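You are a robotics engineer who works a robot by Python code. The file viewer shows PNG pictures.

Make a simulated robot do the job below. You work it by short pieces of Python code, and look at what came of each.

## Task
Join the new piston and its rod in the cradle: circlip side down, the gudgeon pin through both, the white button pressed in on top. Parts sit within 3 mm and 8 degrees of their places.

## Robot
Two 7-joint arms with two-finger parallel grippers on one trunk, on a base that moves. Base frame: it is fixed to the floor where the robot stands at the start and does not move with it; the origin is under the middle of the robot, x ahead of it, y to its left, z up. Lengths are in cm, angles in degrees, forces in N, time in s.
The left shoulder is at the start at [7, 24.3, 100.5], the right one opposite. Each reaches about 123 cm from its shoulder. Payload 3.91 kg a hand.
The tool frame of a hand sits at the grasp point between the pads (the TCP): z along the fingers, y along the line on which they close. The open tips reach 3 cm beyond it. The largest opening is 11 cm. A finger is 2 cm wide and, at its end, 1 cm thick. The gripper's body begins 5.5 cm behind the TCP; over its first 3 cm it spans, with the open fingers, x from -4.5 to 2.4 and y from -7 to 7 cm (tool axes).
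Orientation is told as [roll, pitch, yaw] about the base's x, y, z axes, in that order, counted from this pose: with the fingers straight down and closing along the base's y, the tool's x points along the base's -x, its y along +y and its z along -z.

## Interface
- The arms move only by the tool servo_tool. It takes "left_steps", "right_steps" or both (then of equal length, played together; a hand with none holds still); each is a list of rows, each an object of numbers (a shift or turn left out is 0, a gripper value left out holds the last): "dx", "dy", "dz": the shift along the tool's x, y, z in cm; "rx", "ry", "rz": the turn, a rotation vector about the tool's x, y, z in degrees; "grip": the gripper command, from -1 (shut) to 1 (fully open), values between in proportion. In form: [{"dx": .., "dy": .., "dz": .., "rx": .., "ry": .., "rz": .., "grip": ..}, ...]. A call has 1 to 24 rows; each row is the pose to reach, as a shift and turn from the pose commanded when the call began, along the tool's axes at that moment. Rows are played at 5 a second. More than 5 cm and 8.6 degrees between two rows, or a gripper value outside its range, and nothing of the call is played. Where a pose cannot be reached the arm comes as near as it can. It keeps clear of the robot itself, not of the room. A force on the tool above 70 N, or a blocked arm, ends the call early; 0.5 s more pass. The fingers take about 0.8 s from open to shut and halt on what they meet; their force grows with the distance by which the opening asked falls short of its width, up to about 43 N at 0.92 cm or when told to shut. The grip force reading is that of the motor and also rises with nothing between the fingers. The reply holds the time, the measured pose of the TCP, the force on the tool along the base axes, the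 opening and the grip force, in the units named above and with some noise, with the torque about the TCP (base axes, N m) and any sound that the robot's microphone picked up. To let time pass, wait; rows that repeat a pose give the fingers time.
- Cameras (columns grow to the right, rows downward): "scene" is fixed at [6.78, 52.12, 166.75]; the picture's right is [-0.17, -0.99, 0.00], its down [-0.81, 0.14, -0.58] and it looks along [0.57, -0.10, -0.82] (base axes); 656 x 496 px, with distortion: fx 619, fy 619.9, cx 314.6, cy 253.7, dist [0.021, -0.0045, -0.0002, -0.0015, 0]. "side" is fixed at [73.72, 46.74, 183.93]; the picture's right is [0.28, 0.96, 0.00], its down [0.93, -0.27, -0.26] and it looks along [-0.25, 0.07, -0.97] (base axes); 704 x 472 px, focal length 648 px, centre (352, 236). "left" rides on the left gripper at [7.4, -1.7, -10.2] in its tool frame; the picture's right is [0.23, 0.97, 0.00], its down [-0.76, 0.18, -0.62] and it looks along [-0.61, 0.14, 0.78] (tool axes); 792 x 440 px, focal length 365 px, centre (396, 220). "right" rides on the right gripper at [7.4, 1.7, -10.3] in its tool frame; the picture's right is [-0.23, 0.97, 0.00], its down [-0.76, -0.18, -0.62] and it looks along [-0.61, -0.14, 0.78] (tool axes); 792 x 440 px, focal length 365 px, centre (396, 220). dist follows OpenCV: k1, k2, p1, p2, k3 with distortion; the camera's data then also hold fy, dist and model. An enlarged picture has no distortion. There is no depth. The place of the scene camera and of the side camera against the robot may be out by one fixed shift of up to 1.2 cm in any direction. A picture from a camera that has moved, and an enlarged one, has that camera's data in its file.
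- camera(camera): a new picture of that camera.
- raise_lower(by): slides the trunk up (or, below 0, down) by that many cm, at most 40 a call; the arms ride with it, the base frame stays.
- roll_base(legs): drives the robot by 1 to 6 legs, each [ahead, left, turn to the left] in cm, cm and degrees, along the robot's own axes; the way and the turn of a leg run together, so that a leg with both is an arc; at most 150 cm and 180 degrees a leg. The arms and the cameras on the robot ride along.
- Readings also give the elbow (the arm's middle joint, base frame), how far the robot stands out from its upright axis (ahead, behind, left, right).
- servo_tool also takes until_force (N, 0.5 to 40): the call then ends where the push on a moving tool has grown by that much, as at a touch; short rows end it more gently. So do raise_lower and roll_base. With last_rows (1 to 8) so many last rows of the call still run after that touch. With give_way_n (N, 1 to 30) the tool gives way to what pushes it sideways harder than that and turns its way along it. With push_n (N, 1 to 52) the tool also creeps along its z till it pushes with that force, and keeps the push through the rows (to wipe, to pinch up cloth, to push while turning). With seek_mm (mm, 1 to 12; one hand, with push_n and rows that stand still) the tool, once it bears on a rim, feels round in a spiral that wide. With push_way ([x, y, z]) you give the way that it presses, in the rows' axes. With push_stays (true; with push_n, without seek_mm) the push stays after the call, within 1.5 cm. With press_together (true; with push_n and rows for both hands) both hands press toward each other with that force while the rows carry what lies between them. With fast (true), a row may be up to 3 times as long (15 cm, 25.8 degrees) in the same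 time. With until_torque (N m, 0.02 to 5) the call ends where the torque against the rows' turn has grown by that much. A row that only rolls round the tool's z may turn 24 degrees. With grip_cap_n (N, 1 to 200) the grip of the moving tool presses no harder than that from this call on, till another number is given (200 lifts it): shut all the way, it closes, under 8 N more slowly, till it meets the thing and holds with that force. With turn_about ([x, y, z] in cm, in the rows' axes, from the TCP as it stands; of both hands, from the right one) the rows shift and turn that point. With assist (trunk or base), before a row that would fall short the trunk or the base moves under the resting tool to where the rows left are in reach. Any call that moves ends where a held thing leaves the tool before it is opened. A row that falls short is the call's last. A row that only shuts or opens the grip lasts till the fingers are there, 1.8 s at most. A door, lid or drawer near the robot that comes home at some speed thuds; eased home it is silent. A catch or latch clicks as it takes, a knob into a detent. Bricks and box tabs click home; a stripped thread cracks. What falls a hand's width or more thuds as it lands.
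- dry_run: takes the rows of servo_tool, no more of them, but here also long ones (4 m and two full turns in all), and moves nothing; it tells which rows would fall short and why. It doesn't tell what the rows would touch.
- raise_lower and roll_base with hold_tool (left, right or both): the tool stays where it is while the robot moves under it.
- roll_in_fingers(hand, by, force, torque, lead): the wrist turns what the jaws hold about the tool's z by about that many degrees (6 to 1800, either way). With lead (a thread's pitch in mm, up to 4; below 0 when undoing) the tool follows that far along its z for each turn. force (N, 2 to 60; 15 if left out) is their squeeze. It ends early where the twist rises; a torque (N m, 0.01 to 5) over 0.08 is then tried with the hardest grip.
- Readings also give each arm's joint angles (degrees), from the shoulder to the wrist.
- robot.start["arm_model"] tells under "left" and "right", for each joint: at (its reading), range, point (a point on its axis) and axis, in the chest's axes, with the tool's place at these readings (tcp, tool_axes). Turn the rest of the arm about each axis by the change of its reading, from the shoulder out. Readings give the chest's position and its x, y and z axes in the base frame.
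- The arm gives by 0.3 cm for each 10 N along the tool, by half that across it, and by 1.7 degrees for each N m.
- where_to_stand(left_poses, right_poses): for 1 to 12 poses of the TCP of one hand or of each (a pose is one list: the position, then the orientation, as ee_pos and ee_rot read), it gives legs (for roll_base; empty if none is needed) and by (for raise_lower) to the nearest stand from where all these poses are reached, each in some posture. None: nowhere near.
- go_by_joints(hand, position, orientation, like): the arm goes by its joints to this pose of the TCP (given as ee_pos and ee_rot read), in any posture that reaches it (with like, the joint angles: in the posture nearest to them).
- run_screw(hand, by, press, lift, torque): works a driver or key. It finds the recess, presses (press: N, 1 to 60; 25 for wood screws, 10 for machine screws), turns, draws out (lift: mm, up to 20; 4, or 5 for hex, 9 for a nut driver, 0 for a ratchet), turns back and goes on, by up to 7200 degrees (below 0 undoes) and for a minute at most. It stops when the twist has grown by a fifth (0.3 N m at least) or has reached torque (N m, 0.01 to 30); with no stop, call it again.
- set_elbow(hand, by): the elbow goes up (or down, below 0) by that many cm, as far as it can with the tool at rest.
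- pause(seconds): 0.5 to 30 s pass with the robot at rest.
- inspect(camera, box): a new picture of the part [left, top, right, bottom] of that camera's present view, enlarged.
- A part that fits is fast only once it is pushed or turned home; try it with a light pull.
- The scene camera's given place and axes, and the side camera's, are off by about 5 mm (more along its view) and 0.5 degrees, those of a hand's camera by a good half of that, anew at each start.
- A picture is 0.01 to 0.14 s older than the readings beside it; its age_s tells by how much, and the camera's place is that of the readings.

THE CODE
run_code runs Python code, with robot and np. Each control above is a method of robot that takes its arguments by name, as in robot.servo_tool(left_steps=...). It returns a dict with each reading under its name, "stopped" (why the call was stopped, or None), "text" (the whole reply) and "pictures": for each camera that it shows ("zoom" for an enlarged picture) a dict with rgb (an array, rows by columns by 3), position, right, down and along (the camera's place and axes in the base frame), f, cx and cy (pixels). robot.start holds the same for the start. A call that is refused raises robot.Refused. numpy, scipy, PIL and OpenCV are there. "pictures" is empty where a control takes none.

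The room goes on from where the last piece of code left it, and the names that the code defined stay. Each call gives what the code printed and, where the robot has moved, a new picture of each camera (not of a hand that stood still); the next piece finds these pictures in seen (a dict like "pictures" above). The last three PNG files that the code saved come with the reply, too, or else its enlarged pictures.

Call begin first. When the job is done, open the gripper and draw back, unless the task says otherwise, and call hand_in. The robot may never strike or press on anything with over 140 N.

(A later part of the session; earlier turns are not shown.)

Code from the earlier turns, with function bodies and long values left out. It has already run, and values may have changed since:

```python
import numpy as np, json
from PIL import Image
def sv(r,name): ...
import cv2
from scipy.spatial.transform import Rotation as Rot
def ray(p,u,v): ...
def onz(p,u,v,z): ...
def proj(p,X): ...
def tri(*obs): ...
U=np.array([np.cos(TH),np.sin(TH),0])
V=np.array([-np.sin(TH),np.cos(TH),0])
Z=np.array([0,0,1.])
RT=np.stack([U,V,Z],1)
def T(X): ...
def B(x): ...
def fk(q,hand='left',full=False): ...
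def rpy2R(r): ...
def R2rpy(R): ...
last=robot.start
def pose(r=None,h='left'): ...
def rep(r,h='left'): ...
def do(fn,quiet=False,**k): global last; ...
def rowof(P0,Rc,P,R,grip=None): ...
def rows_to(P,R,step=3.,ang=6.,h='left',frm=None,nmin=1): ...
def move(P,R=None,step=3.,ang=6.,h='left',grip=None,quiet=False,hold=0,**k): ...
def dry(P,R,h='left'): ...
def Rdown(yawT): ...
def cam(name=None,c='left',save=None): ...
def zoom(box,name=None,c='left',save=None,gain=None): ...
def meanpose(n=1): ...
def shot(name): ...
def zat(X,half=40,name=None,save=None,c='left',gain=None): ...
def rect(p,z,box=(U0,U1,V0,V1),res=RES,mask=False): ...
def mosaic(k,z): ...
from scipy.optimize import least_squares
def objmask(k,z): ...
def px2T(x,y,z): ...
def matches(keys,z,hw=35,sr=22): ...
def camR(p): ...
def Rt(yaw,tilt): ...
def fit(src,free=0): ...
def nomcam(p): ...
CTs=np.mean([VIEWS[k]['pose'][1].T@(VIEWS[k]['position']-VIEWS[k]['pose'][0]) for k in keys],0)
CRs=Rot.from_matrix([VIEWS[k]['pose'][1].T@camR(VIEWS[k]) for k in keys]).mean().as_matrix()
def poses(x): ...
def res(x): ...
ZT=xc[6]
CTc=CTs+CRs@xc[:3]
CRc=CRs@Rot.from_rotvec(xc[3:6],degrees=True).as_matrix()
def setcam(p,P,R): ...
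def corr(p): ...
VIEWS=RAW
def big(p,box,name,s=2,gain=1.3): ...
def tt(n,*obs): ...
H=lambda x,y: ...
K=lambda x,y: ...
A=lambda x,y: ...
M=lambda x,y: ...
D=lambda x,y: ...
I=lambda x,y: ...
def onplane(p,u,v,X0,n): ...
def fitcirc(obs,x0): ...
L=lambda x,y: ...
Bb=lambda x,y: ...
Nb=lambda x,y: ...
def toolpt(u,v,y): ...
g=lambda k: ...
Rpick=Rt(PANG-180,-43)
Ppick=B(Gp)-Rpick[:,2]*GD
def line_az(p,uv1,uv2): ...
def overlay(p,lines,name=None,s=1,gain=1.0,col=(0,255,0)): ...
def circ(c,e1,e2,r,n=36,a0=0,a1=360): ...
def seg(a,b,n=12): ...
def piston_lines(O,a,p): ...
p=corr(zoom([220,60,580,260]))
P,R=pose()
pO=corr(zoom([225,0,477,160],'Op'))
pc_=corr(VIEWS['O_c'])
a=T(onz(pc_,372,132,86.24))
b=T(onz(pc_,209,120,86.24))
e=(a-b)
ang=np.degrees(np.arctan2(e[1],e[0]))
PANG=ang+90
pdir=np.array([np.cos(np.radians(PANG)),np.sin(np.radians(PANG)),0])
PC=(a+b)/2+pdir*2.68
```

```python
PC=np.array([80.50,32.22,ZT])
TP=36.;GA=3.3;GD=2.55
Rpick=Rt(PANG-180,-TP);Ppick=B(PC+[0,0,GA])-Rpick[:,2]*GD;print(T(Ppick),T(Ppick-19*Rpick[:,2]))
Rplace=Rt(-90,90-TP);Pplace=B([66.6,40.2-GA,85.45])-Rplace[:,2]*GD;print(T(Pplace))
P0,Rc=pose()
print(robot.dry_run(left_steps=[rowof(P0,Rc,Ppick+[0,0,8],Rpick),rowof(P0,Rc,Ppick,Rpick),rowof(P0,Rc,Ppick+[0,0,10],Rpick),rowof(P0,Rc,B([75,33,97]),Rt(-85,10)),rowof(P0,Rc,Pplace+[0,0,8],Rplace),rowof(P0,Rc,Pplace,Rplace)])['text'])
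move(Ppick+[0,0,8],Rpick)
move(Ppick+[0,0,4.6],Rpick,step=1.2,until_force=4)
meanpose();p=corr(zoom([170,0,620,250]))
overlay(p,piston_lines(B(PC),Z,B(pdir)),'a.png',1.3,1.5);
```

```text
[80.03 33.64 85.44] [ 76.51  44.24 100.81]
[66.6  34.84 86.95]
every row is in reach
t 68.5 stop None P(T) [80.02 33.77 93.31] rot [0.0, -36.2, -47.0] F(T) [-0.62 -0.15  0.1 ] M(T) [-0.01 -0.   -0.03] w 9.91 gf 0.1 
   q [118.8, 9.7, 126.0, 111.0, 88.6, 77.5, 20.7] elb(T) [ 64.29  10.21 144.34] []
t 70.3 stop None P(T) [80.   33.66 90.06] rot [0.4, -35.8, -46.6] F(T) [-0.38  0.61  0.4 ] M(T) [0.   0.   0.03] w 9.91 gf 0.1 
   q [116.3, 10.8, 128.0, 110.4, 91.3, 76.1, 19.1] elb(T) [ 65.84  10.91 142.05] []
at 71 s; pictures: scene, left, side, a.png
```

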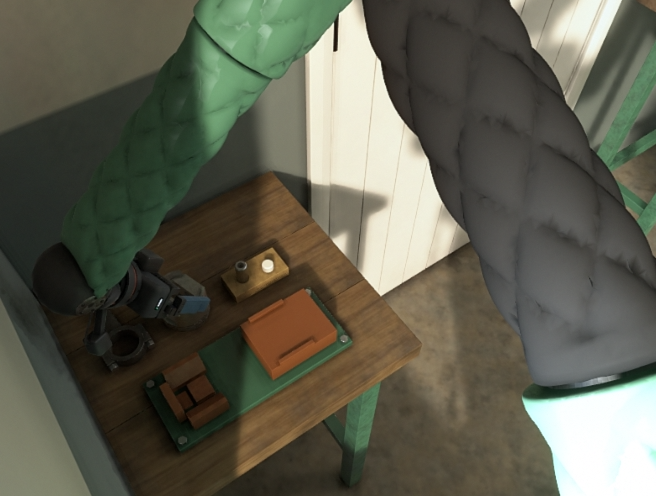

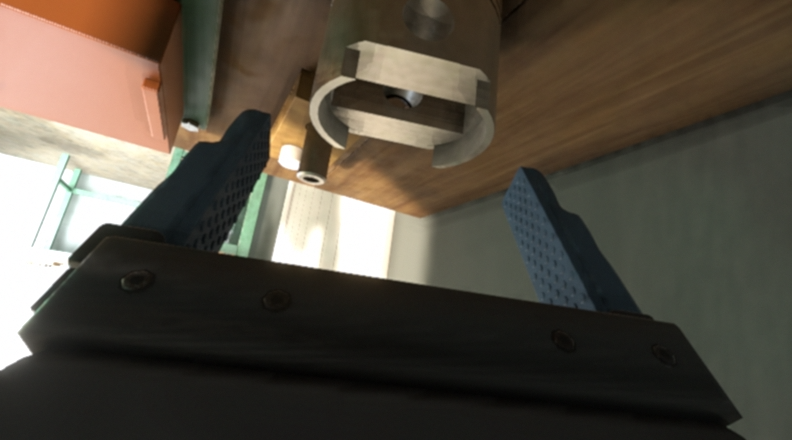

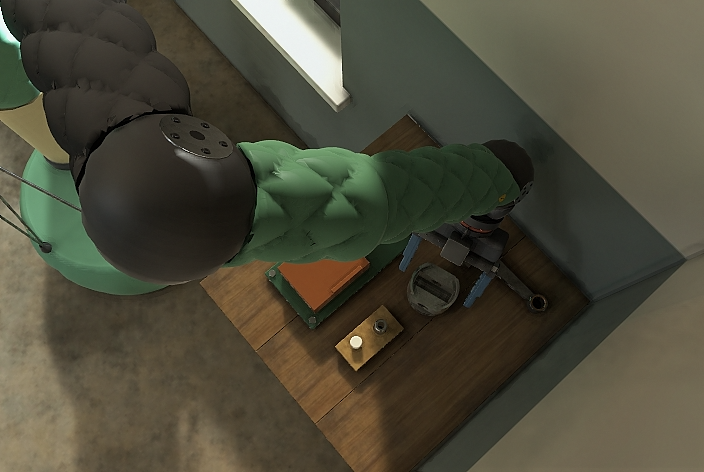

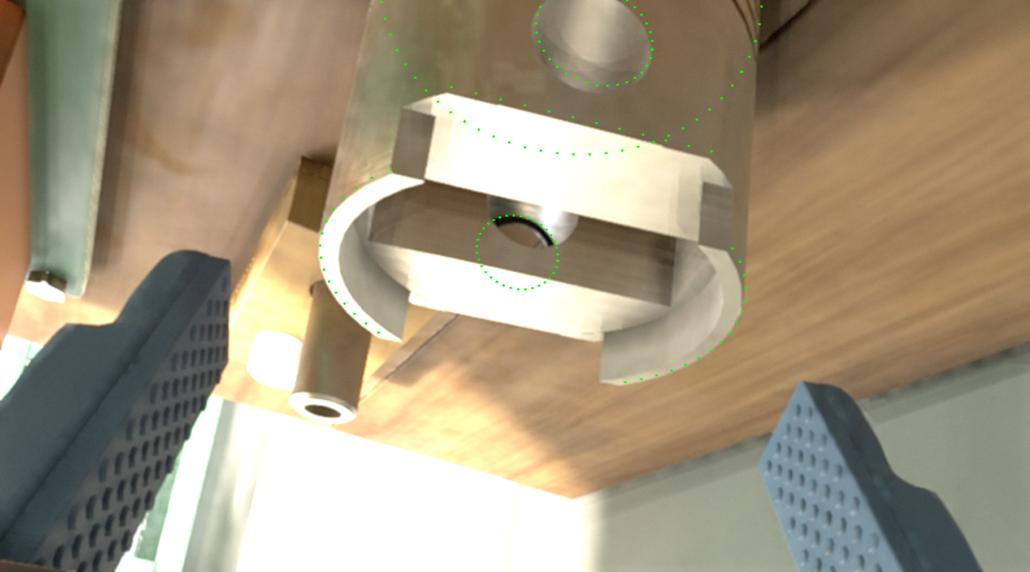

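```python
move(Ppick,Rpick,step=1.0,until_force=4)
meanpose();p=corr(zoom([170,0,620,250]))
overlay(p,piston_lines(B(PC),Z,B(pdir)),'a.png',1.3,1.5);
```

```text
t 73.0 stop None P(T) [79.97 33.49 85.44] rot [-0.3, -36.2, -46.7] F(T) [0.79 0.52 0.  ] M(T) [ 0.03 -0.   -0.01] w 9.91 gf 0.0 
   q [112.6, 12.6, 130.8, 108.3, 93.2, 75.3, 17.4] elb(T) [ 67.38  11.26 138.35] []
at 74 s; pictures: scene, left, side, a.png
```

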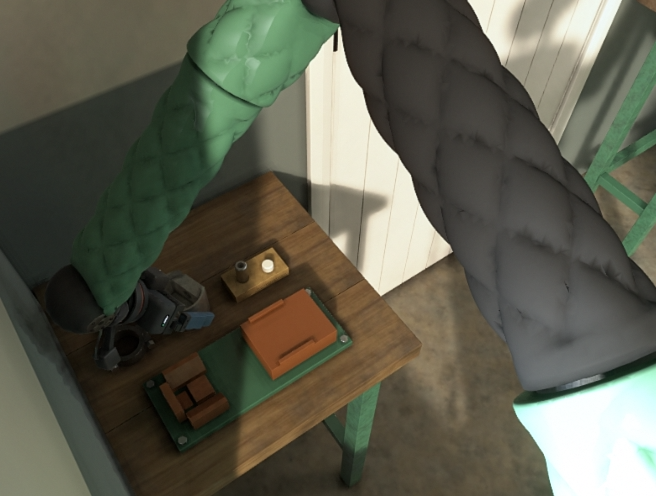

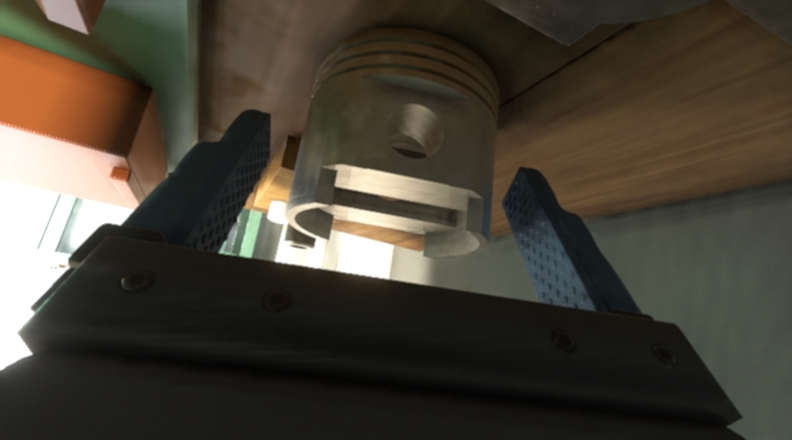

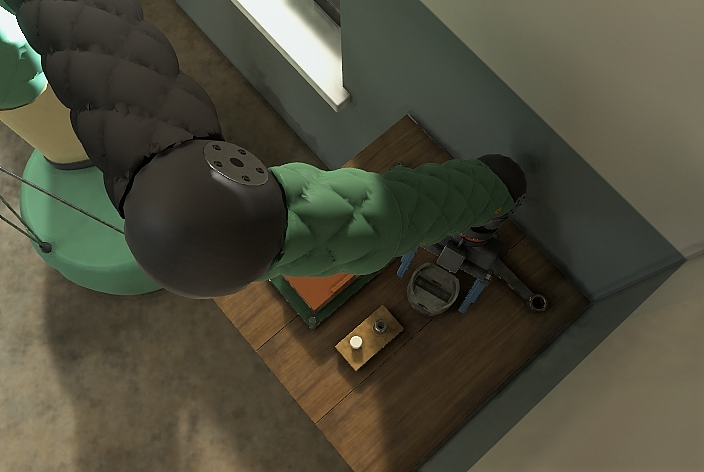

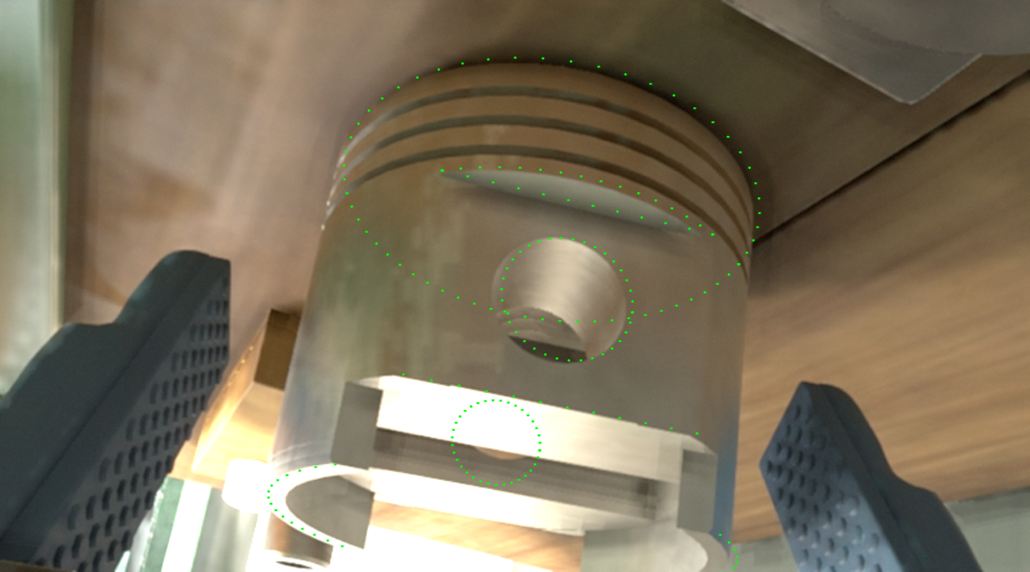

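```python
def grip(w=None,g=None,n=1,**k):
    g=g if g is not None else w/5.5-1
    return do(robot.servo_tool,left_steps=[{'grip':float(g)}]*n,**k)
def rel(d,n=None,step=1.0,rot=None,hold=0,quiet=False,**k):
    P,R=pose();d=B(d);n=n or int(max(1,np.ceil(np.linalg.norm(d)/step)))
    w=np.zeros(3) if rot is None else B(rot)
    rows=[rowof(P,R,P+d*i/n,Rot.from_rotvec(w*i/n,degrees=True).as_matrix()@R) for i in range(1,n+1)]
    return do(robot.servo_tool,quiet=quiet,left_steps=rows+[rows[-1]]*hold,**k)
grip(8.2)
grip(g=-1,grip_cap_n=12)
grip(g=-1,n=3,grip_cap_n=200)
rel([0,0,1.5],step=0.5,hold=3);print(last.get('left_mean force'))
rel([0,-1,7],step=1.5,hold=3);print(last.get('left_mean force'))
ph=zoom([170,0,620,250],'ph',save='a.png',gain=1.4)
```

```text
t 74.1 stop None P(T) [79.96 33.51 85.44] rot [-0.4, -36.1, -46.7] F(T) [ 0.32 -0.26 -0.2 ] M(T) [ 0.03  0.01 -0.01] w 8.2 gf 0.1 
   q [112.6, 12.6, 130.8, 108.3, 93.2, 75.3, 17.5] elb(T) [ 67.38  11.26 138.35] []
t 74.9 stop None P(T) [79.94 33.51 85.45] rot [-0.4, -35.9, -46.7] F(T) [ 0.1  -0.27 -0.1 ] M(T) [0.02 0.   0.04] w 7.59 gf 12.2 
   q [112.6, 12.5, 130.7, 108.3, 93.2, 75.2, 17.5] elb(T) [ 67.04  12.08 138.53] []
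t 75.6 stop None P(T) [79.96 33.5  85.44] rot [-0.3, -36.1, -46.8] F(T) [0.75 0.2  0.3 ] M(T) [ 0.08  0.03 -0.05] w 7.57 gf 42.3 
   q [112.6, 12.6, 130.7, 108.3, 93.2, 75.3, 17.5] elb(T) [ 67.2   11.95 138.48] []
t 76.9 stop None P(T) [79.98 33.52 86.82] rot [-0.4, -36.0, -46.8] F(T) [ 0.04  0.31 -3.5 ] M(T) [0.02 0.02 0.  ] w 7.56 gf 42.7 
   q [113.7, 11.9, 129.8, 109.0, 92.4, 75.7, 18.1] elb(T) [ 66.82  11.18 139.73] []
[0.44, -0.01, -3.48]
t 78.8 stop None P(T) [80.08 32.52 93.81] rot [-0.4, -36.0, -46.8] F(T) [-0.05  0.13 -3.6 ] M(T) [0.04 0.01 0.  ] w 7.56 gf 42.8 
   q [119.2, 8.5, 126.3, 111.7, 88.7, 77.4, 21.5] elb(T) [ 64.17   8.88 144.65] []
[-0.1, -0.29, -3.7]
at 79 s; pictures: scene, left, side, a.png
```

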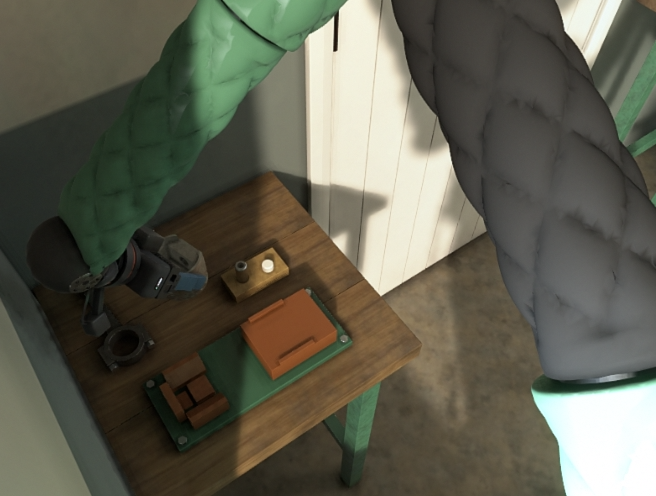

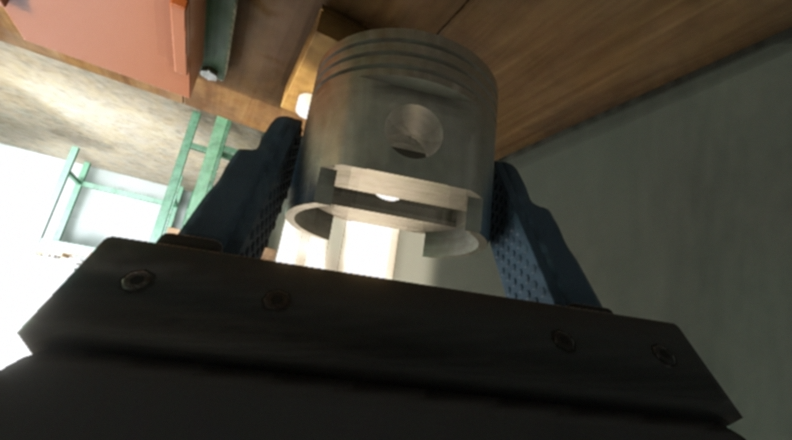

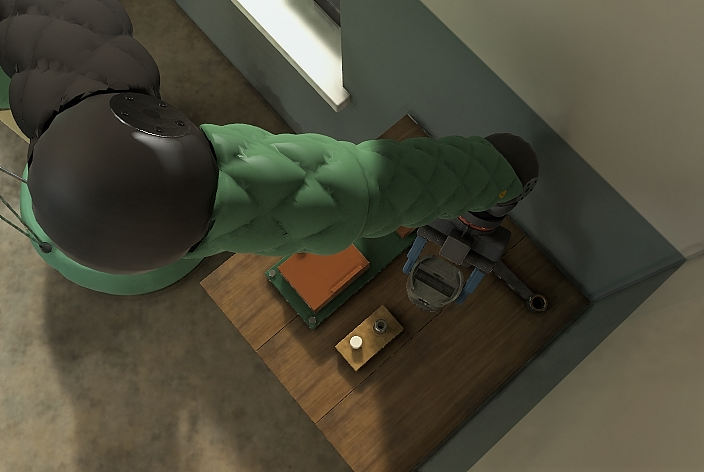

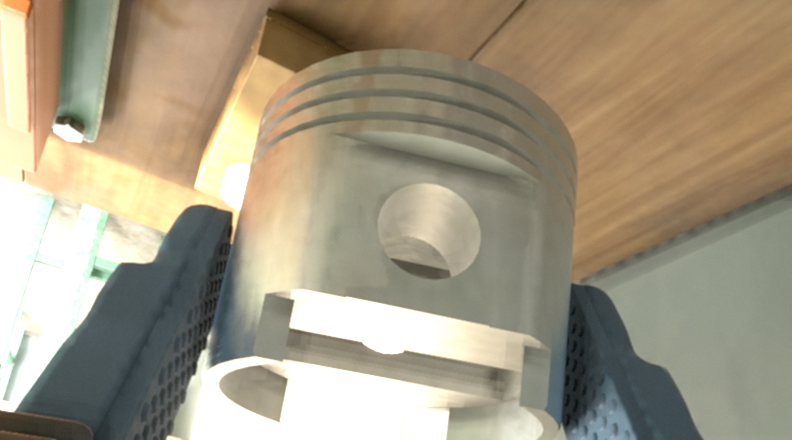

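```python
move(B([76,33,96]),Rt(-85,5),step=2,ang=5)
move(Pplace+B([0,-0.6,7]),Rplace,step=2,ang=4)
meanpose();ph2=zoom([170,0,620,250],'ph2',save='a.png',gain=1.3)
```

```text
t 81.1 stop None P(T) [75.9  32.97 96.06] rot [0.2, 4.9, -60.0] F(T) [-0.03 -0.54 -3.9 ] M(T) [-0.04  0.03  0.  ] w 7.56 gf 42.4 
   q [110.7, -12.8, 115.5, 118.4, 79.7, 58.3, 21.8] elb(T) [ 58.64 -10.02 137.72] []
t 84.6 stop None P(T) [66.7  34.25 93.98] rot [0.2, 53.9, -65.3] F(T) [ 0.62  0.15 -3.6 ] M(T) [-0.12  0.   -0.01] w 7.57 gf 42.7 
   q [110.5, -23.2, 131.5, 129.5, 5.2, 10.2, 99.1] elb(T) [ 52.32 -18.05 136.06] []
at 85 s; pictures: scene, left, side, a.png
```

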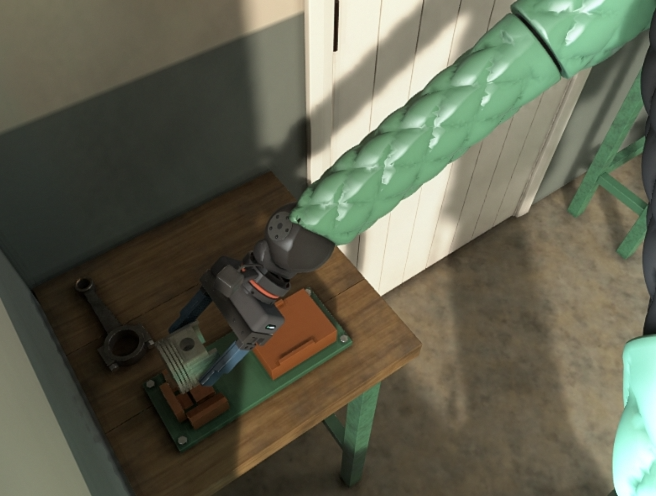

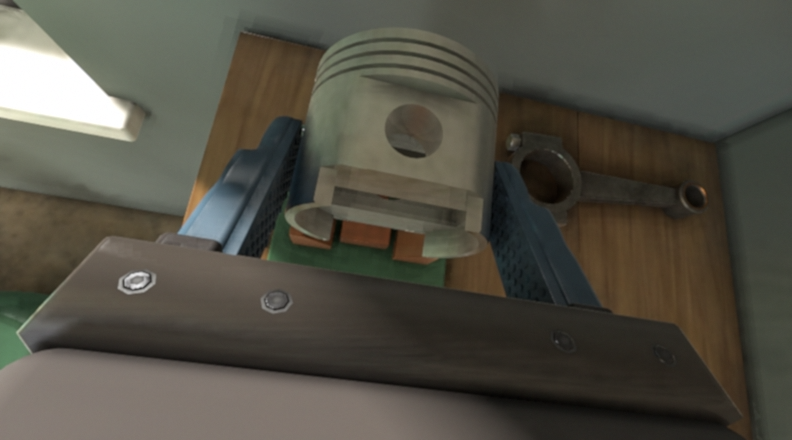

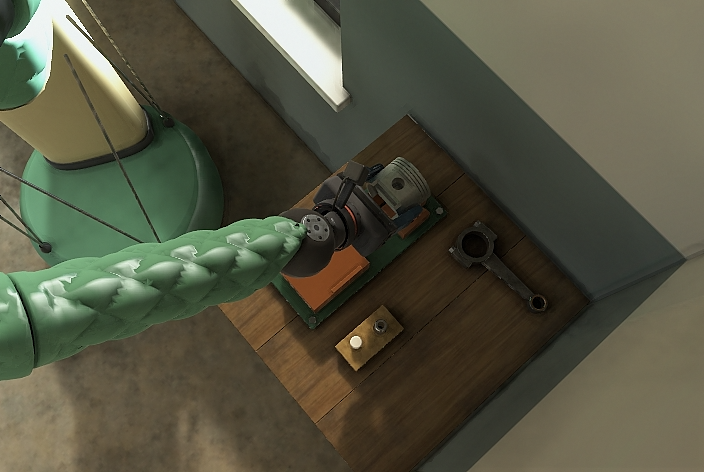

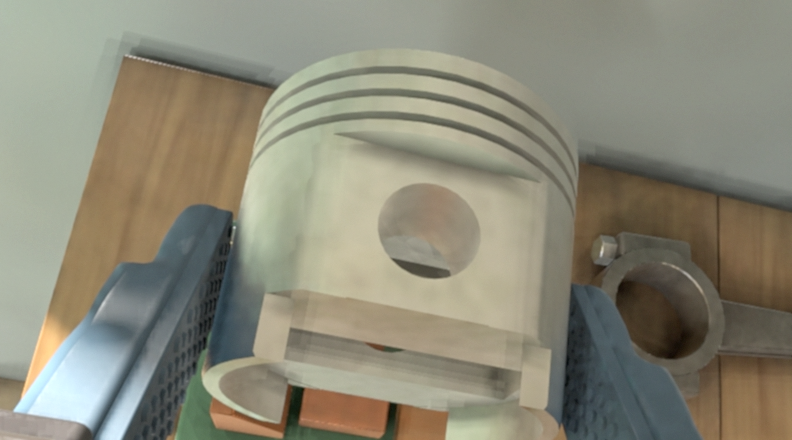

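```python
def toolcam(p): return setcam(p,CTc,CRc)
pt=toolcam(ph2)
# piston frame: s (to +u when laid), a, p
obj=np.array([[-2.0,4.97,3.2],[2.0,4.97,3.2],[-2.63,6.16,2.67],[2.63,6.16,2.67],[-2.15,6.16,2.67],[2.15,6.16,2.67],[-2.63,4.97,2.67],[2.63,4.97,2.67],[-1.98,1.85,3.2],[1.98,1.85,3.2]])
img=np.array([[298,290],[531,335],[254,356],[547,407],[284,360],[520,402],[266,294],[551,350],[335,134],[543,183]])
rim=np.array([[378,228],[481,234],[425,183],[436,278],[392,196],[468,198],[391,259],[470,264]])
Mn=Rplace.T@np.stack([U,-V,Z],1);On=Rplace.T@(B([66.6,40.2,85.45])-Pplace)
def pres(x):
    Mx=Rot.from_rotvec(x[3:6],degrees=True).as_matrix()@Mn;O=On+x[:3]
    r=(proj(pt,O+obj@Mx.T)-img).ravel()/2
    rr=[]
    for u,v in rim:
        o,d=ray(pt,u,v);c=O+Mx@[0,x[6],3.2];n=Mx[:,2];X=o+d*((c-o)@n)/(d@n);rr.append((np.linalg.norm(X-c)-x[7])*50)
    return np.r_[r,rr,x[3:6]/0.5]
s=least_squares(pres,np.r_[np.zeros(6),3.38,.925]);print(s.x,s.fun)
Mx=Rot.from_rotvec(s.x[3:6],degrees=True).as_matrix()@Mn;Ox=On+s.x[:3]
overlay(pt,piston_lines(Ox,Mx[:,1],Mx[:,2]),'a.png',1.3,1.0,col=(255,0,0))
Rp2=np.stack([U,-V,Z],1)@Mx.T;Pp2=B([66.6,40.2,85.45])-Rp2@Ox;print(T(Pp2),R2rpy(Rp2))
```

```text
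[ 0.    0.06  0.   -0.54  0.03 -0.23  3.37  0.95] [ 3.19 -0.86 -0.87 -1.05  0.07  0.48 -0.36  1.61 -0.83  1.05  0.54  1.81
  0.76 -0.38 -0.08 -0.64  0.26 -0.6  -0.92 -1.25  0.33 -0.68 -0.99 -0.29
 -1.41  2.56  0.82 -0.34 -1.08  0.06 -0.45]
[66.58 34.83 86.95] [ -0.85  53.97 -65.58]
at 85 s; pictures: a.png
```

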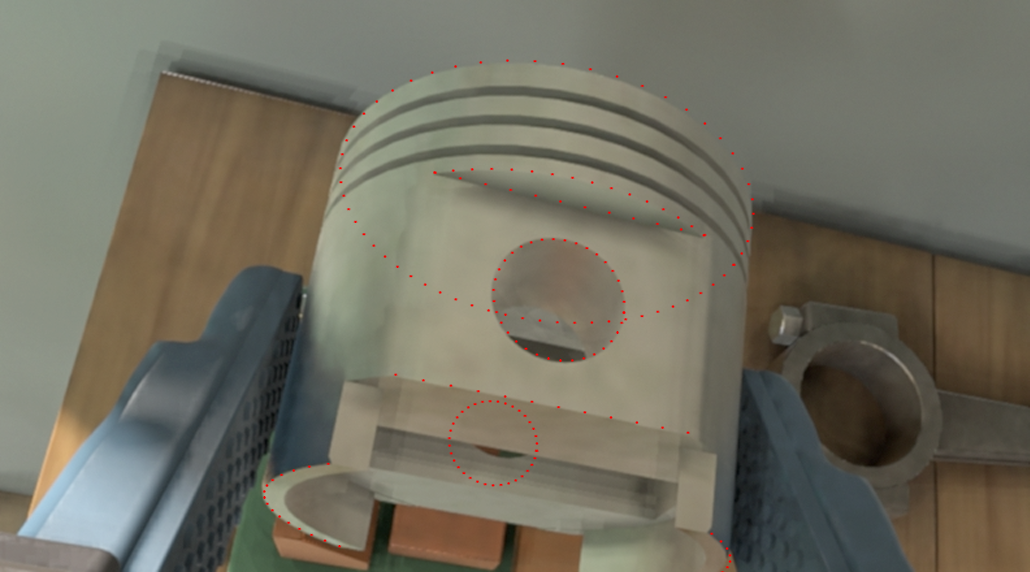

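```python
def toolest(p=None):
    p=p or cam();P,R=nomcam(p)
    Rt_=R@CRs.T
    return P-Rt_@CTs,Rt_
def pist():
    P,R=toolest();O=T(P+R@Ox);Mw=RT.T@R@Mx
    print('crown',O,'axis',Mw[:,1]*100,'pin',Mw[:,2]*100);return O
move(Pp2+B([0,-0.5,3.5]),Rp2,step=1.0,until_force=4);pist()
if not last['stopped']:
    move(Pp2+B([0,-0.4,1.2]),Rp2,step=0.5,until_force=4);pist()
zat(B([66.6,38,85]),42,c='scene',save='a.png',gain=1.4);zat(B([66.6,38,85]),42,c='side',save='b.png',gain=1.6)
```

```text
t 87.0 stop None P(T) [66.47 34.33 90.49] rot [-1.3, 54.1, -66.2] F(T) [ 0.02  0.76 -3.9 ] M(T) [-0.1   0.02  0.04] w 7.57 gf 42.0 
   q [106.7, -22.6, 132.1, 127.9, 6.9, 10.1, 100.0] elb(T) [ 53.96 -18.17 133.04] []
crown [66.48 39.71 89.  ] axis [  -0.23 -100.     -0.3 ] pin [  0.5  -0.3 100. ]
t 88.5 stop None P(T) [66.64 34.54 88.12] rot [-0.3, 54.0, -64.6] F(T) [ 0.17  0.36 -4.3 ] M(T) [-0.08 -0.03 -0.01] w 7.57 gf 42.5 
   q [104.4, -22.0, 132.6, 126.5, 8.5, 9.5, 101.1] elb(T) [ 54.62 -18.09 130.95] []
crown [66.58 39.89 86.64] axis [   0.9  -100.     -0.02] pin [ -0.54  -0.03 100.  ]
at 89 s; pictures: scene, left, side, a.png, b.png
```

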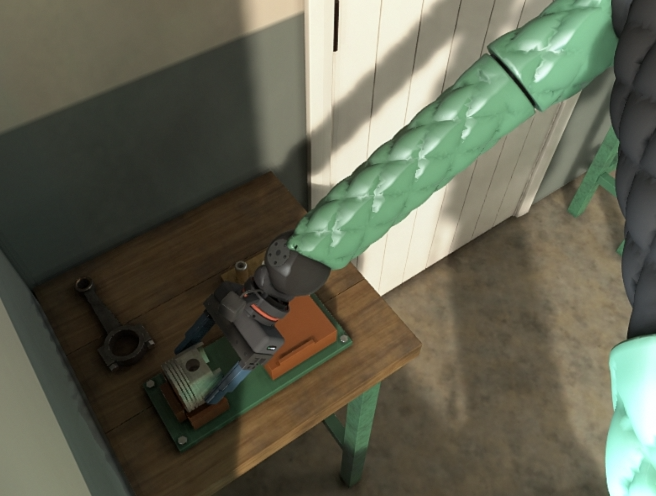

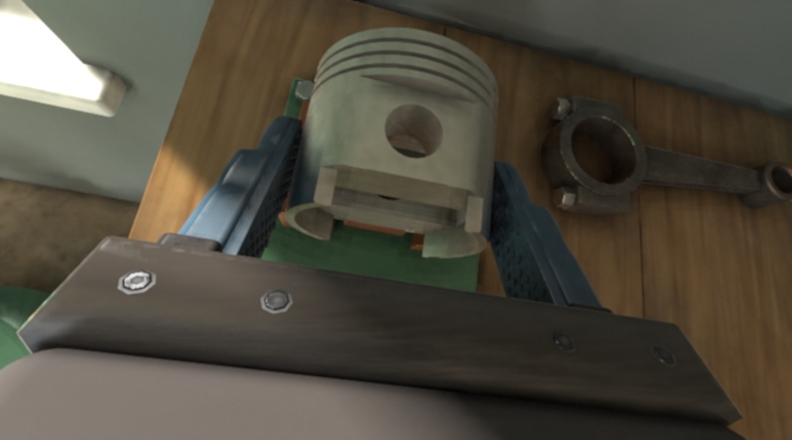

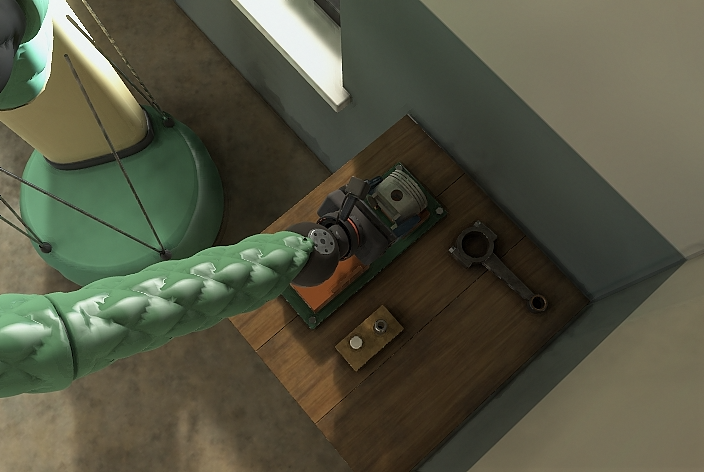

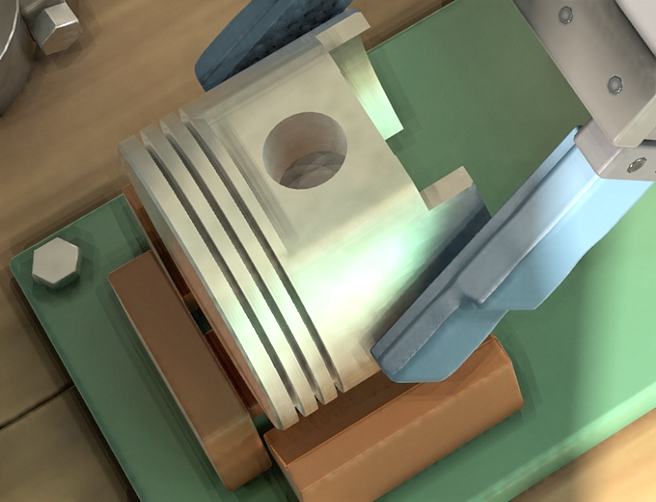

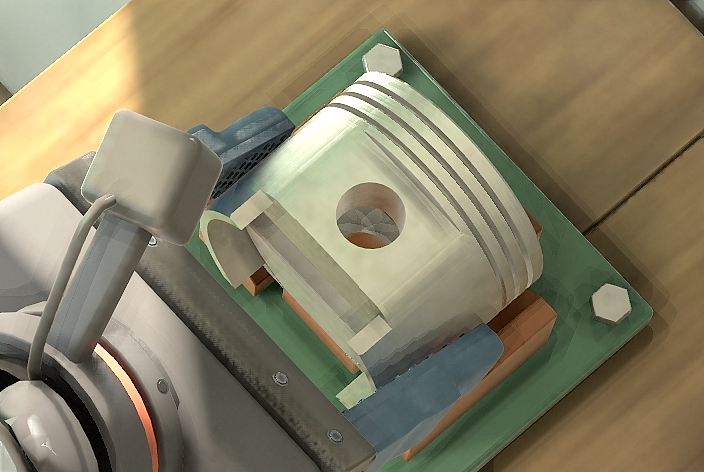

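```python
rel([0,0,-0.3],n=2,rot=[0,0,-0.4]);pist()
rel([0,0.8,0],n=16,until_force=2.5);pist()
r=do(robot.pause,seconds=1);print(T(r['left_mean force']))
```

```text
t 89.2 stop None P(T) [66.7  34.49 87.9 ] rot [-0.4, 53.8, -65.3] F(T) [-0.94 -0.12 -2.7 ] M(T) [-0.12  0.01  0.01] w 7.57 gf 42.5 
   q [104.2, -21.9, 132.7, 126.6, 8.5, 8.8, 100.9] elb(T) [ 54.67 -17.81 130.5 ] []
crown [66.65 39.9  86.35] axis [  -0.11 -100.      0.3 ] pin [ -0.46   0.3  100.  ]
t 91.6 stop stopped in row 9 (left hand): the force on the tool changed by as much as was asked; the commanded pose now lies on the row's line, as far along as the tool got P(T) [66.49 34.97 87.83] rot [-0.4, 53.8, -65.3] F(T) [-0.05 -1.3  -3.7 ] M(T) [-0.13  0.01  0.  ] w 7.57 gf 42.2 
   q [104.1, -21.5, 132.6, 126.6, 8.5, 8.6, 100.6] elb(T) [ 55.09 -17.9  130.66] []
crown [66.58 40.28 86.34] axis [  -0.11 -100.      0.26] pin [ -0.37   0.26 100.  ]
t 92.6 stop None P(T) [66.5  34.96 87.83] rot [-0.4, 53.8, -65.3] F(T) [-1.   -0.97 -3.5 ] M(T) [-0.13  0.04  0.02] w 7.57 gf 42.5 
   q [104.1, -21.5, 132.6, 126.5, 8.5, 8.6, 100.7] elb(T) [ 55.09 -17.9  130.66] []
[-0.13 -0.59 -3.72]
at 93 s; pictures: scene, left, side
```

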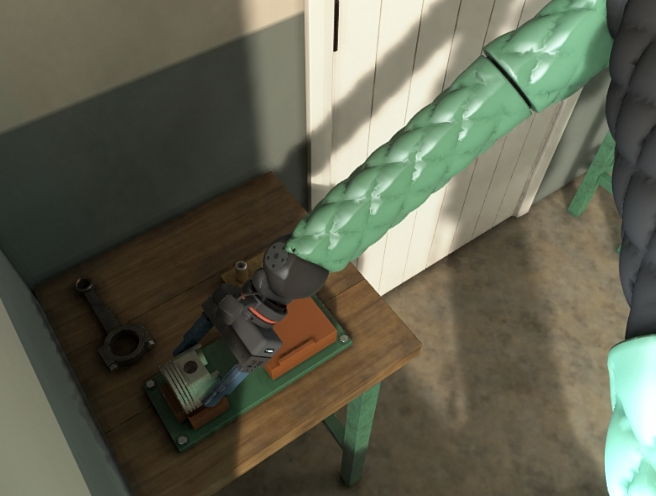

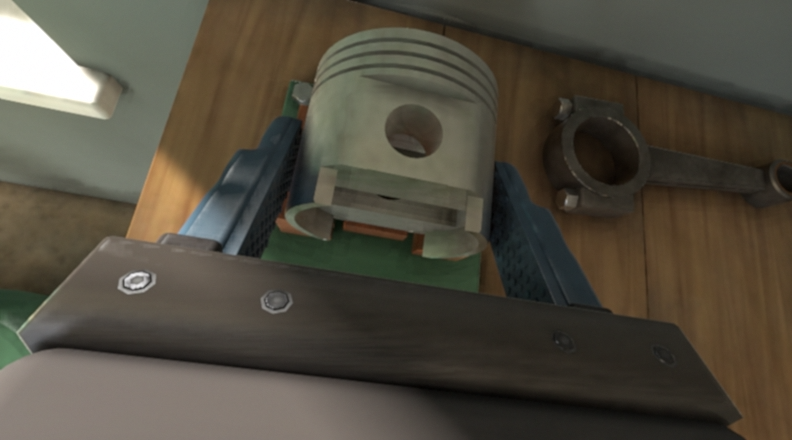

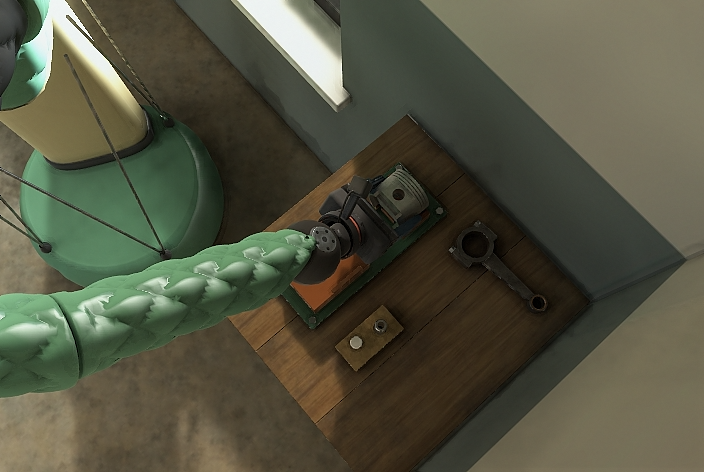

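```python
def F(s=0.8):
    r=do(robot.pause,quiet=True,seconds=s);f=T(r['left_mean force']);print('  meanF',f,'M',T(r['left_moment']));return f
rel([0,-0.06,0],n=1)
rel([0,0,-1.3],n=18,until_force=6);pist();F()
zat(B([66.6,38,85]),42,c='scene',save='a.png',gain=1.2);
```

```text
t 93.1 stop None P(T) [66.55 34.85 87.78] rot [-0.4, 53.8, -65.3] F(T) [-0.15 -0.81 -3.1 ] M(T) [-0.1   0.    0.02] w 7.57 gf 42.1 
   q [104.1, -21.7, 132.6, 126.6, 8.5, 8.6, 100.7] elb(T) [ 54.68 -17.6  130.82] []
t 96.2 stop stopped in row 13 (left hand): the force on the tool changed by as much as was asked; the commanded pose now lies on the row's line, as far along as the tool got P(T) [66.58 34.66 87.12] rot [-0.4, 53.8, -65.3] F(T) [ 0.06 -0.36 -3.7 ] M(T) [-0.11 -0.03  0.  ] w 7.57 gf 42.4 
   q [103.4, -21.7, 132.7, 126.3, 9.0, 8.5, 100.8] elb(T) [ 55.08 -17.73 130.03] []
crown [66.64 40.06 85.6 ] axis [  -0.15 -100.      0.3 ] pin [ -0.42   0.31 100.  ]
  meanF [-0.01 -0.28 -3.09] M [-0.11  0.01  0.01]
at 97 s; pictures: scene, left, side, a.png
```

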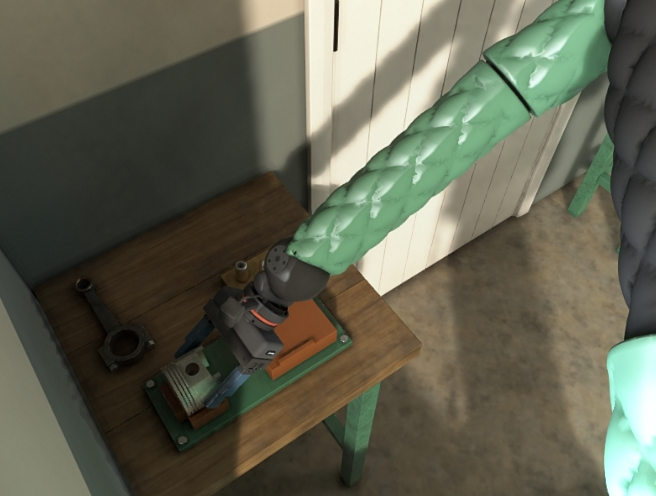

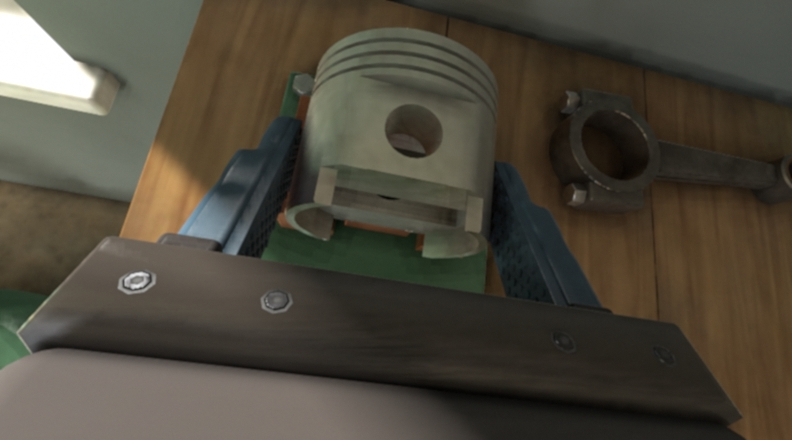

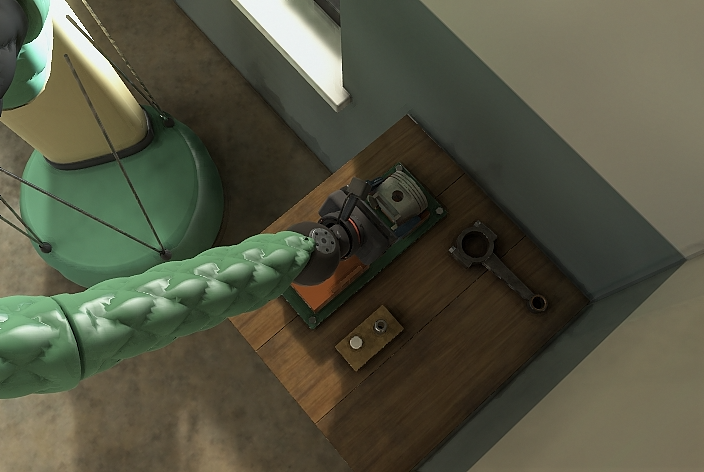

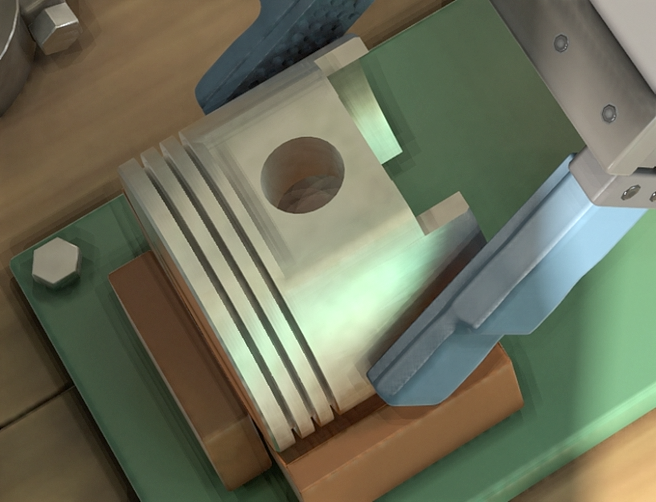

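```python
rel([0,0.03,-0.08],n=2);pist();F()
rel([0,0,-0.06],n=2);pist();F()
```

```text
t 97.6 stop None P(T) [66.58 34.68 87.12] rot [-0.2, 53.7, -65.1] F(T) [-0.09  0.04 -0.7 ] M(T) [-0.02 -0.02 -0.01] w 7.57 gf 42.1 
   q [103.4, -21.7, 132.7, 126.2, 9.0, 8.5, 100.9] elb(T) [ 54.92 -17.85 130.13] []
crown [66.64 40.07 85.6 ] axis [  -0.09 -100.      0.38] pin [ -0.57   0.38 100.  ]
  meanF [-0.23  0.49 -0.79] M [ 0.01 -0.06 -0.02]
t 98.9 stop None P(T) [66.57 34.67 87.11] rot [-0.2, 54.0, -65.1] F(T) [ 0.31  0.19 -0.1 ] M(T) [-0.06 -0.08  0.  ] w 7.57 gf 42.3 
   q [103.2, -21.8, 132.6, 126.2, 9.1, 8.5, 101.0] elb(T) [ 54.95 -17.99 129.72] []
crown [66.6  40.07 85.66] axis [  -0.02 -100.      0.  ] pin [ -0.76   0.   100.  ]
  meanF [-0.22  0.55  0.15] M [-0.05 -0.06  0.04]
at 100 s; pictures: scene, side
```

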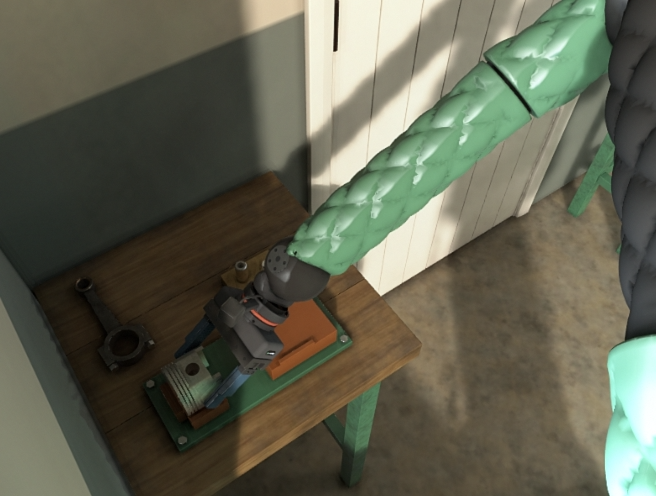

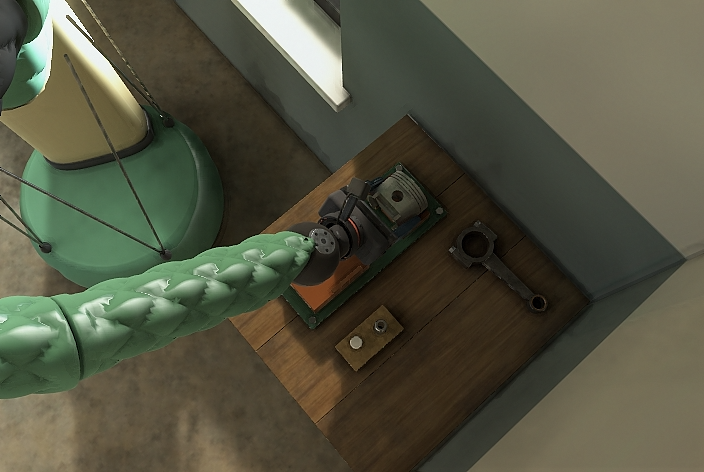

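```python
pre=cam()
grip(7.7);grip(9.6)
post=zoom([170,0,620,250],'rel1',save='a.png',gain=1.3)
rel([0,0,2],step=0.7,until_force=4)
rel([0,0,5],step=1.5)
zat(B([66.6,38,85]),42,c='scene',save='b.png',gain=1.2);
```

```text
t 100.6 stop None P(T) [66.62 34.67 87.  ] rot [-0.1, 54.0, -65.1] F(T) [-0.27 -0.1   1.  ] M(T) [-0.03  0.03  0.  ] w 7.68 gf 0.1 
   q [103.0, -21.8, 132.6, 126.1, 9.2, 8.5, 101.0] elb(T) [ 54.99 -18.   129.75] []
t 101.2 stop None P(T) [66.6  34.79 87.02] rot [-0.3, 54.1, -65.2] F(T) [-0.64 -0.91 -0.3 ] M(T) [ 0.02 -0.02 -0.01] w 9.59 gf 0.1 
   q [102.9, -21.8, 132.5, 126.1, 9.2, 8.6, 101.0] elb(T) [ 54.99 -18.   129.75] []
t 102.4 stop None P(T) [66.6  34.78 89.11] rot [-0.2, 54.1, -65.1] F(T) [-0.41  0.08  0.3 ] M(T) [-0.02  0.02 -0.02] w 9.59 gf 0.2 
   q [105.0, -22.0, 132.1, 127.1, 8.7, 9.0, 99.7] elb(T) [ 54.69 -17.89 131.4 ] []
t 103.8 stop None P(T) [66.71 34.69 93.99] rot [-0.3, 54.1, -65.3] F(T) [-1.17  0.32 -0.1 ] M(T) [ 0.02  0.05 -0.02] w 9.59 gf 0.1 
   q [109.9, -22.9, 130.7, 129.2, 7.7, 10.7, 96.4] elb(T) [ 53.14 -18.27 135.65] []
at 104 s; pictures: scene, left, side, a.png, b.png
```

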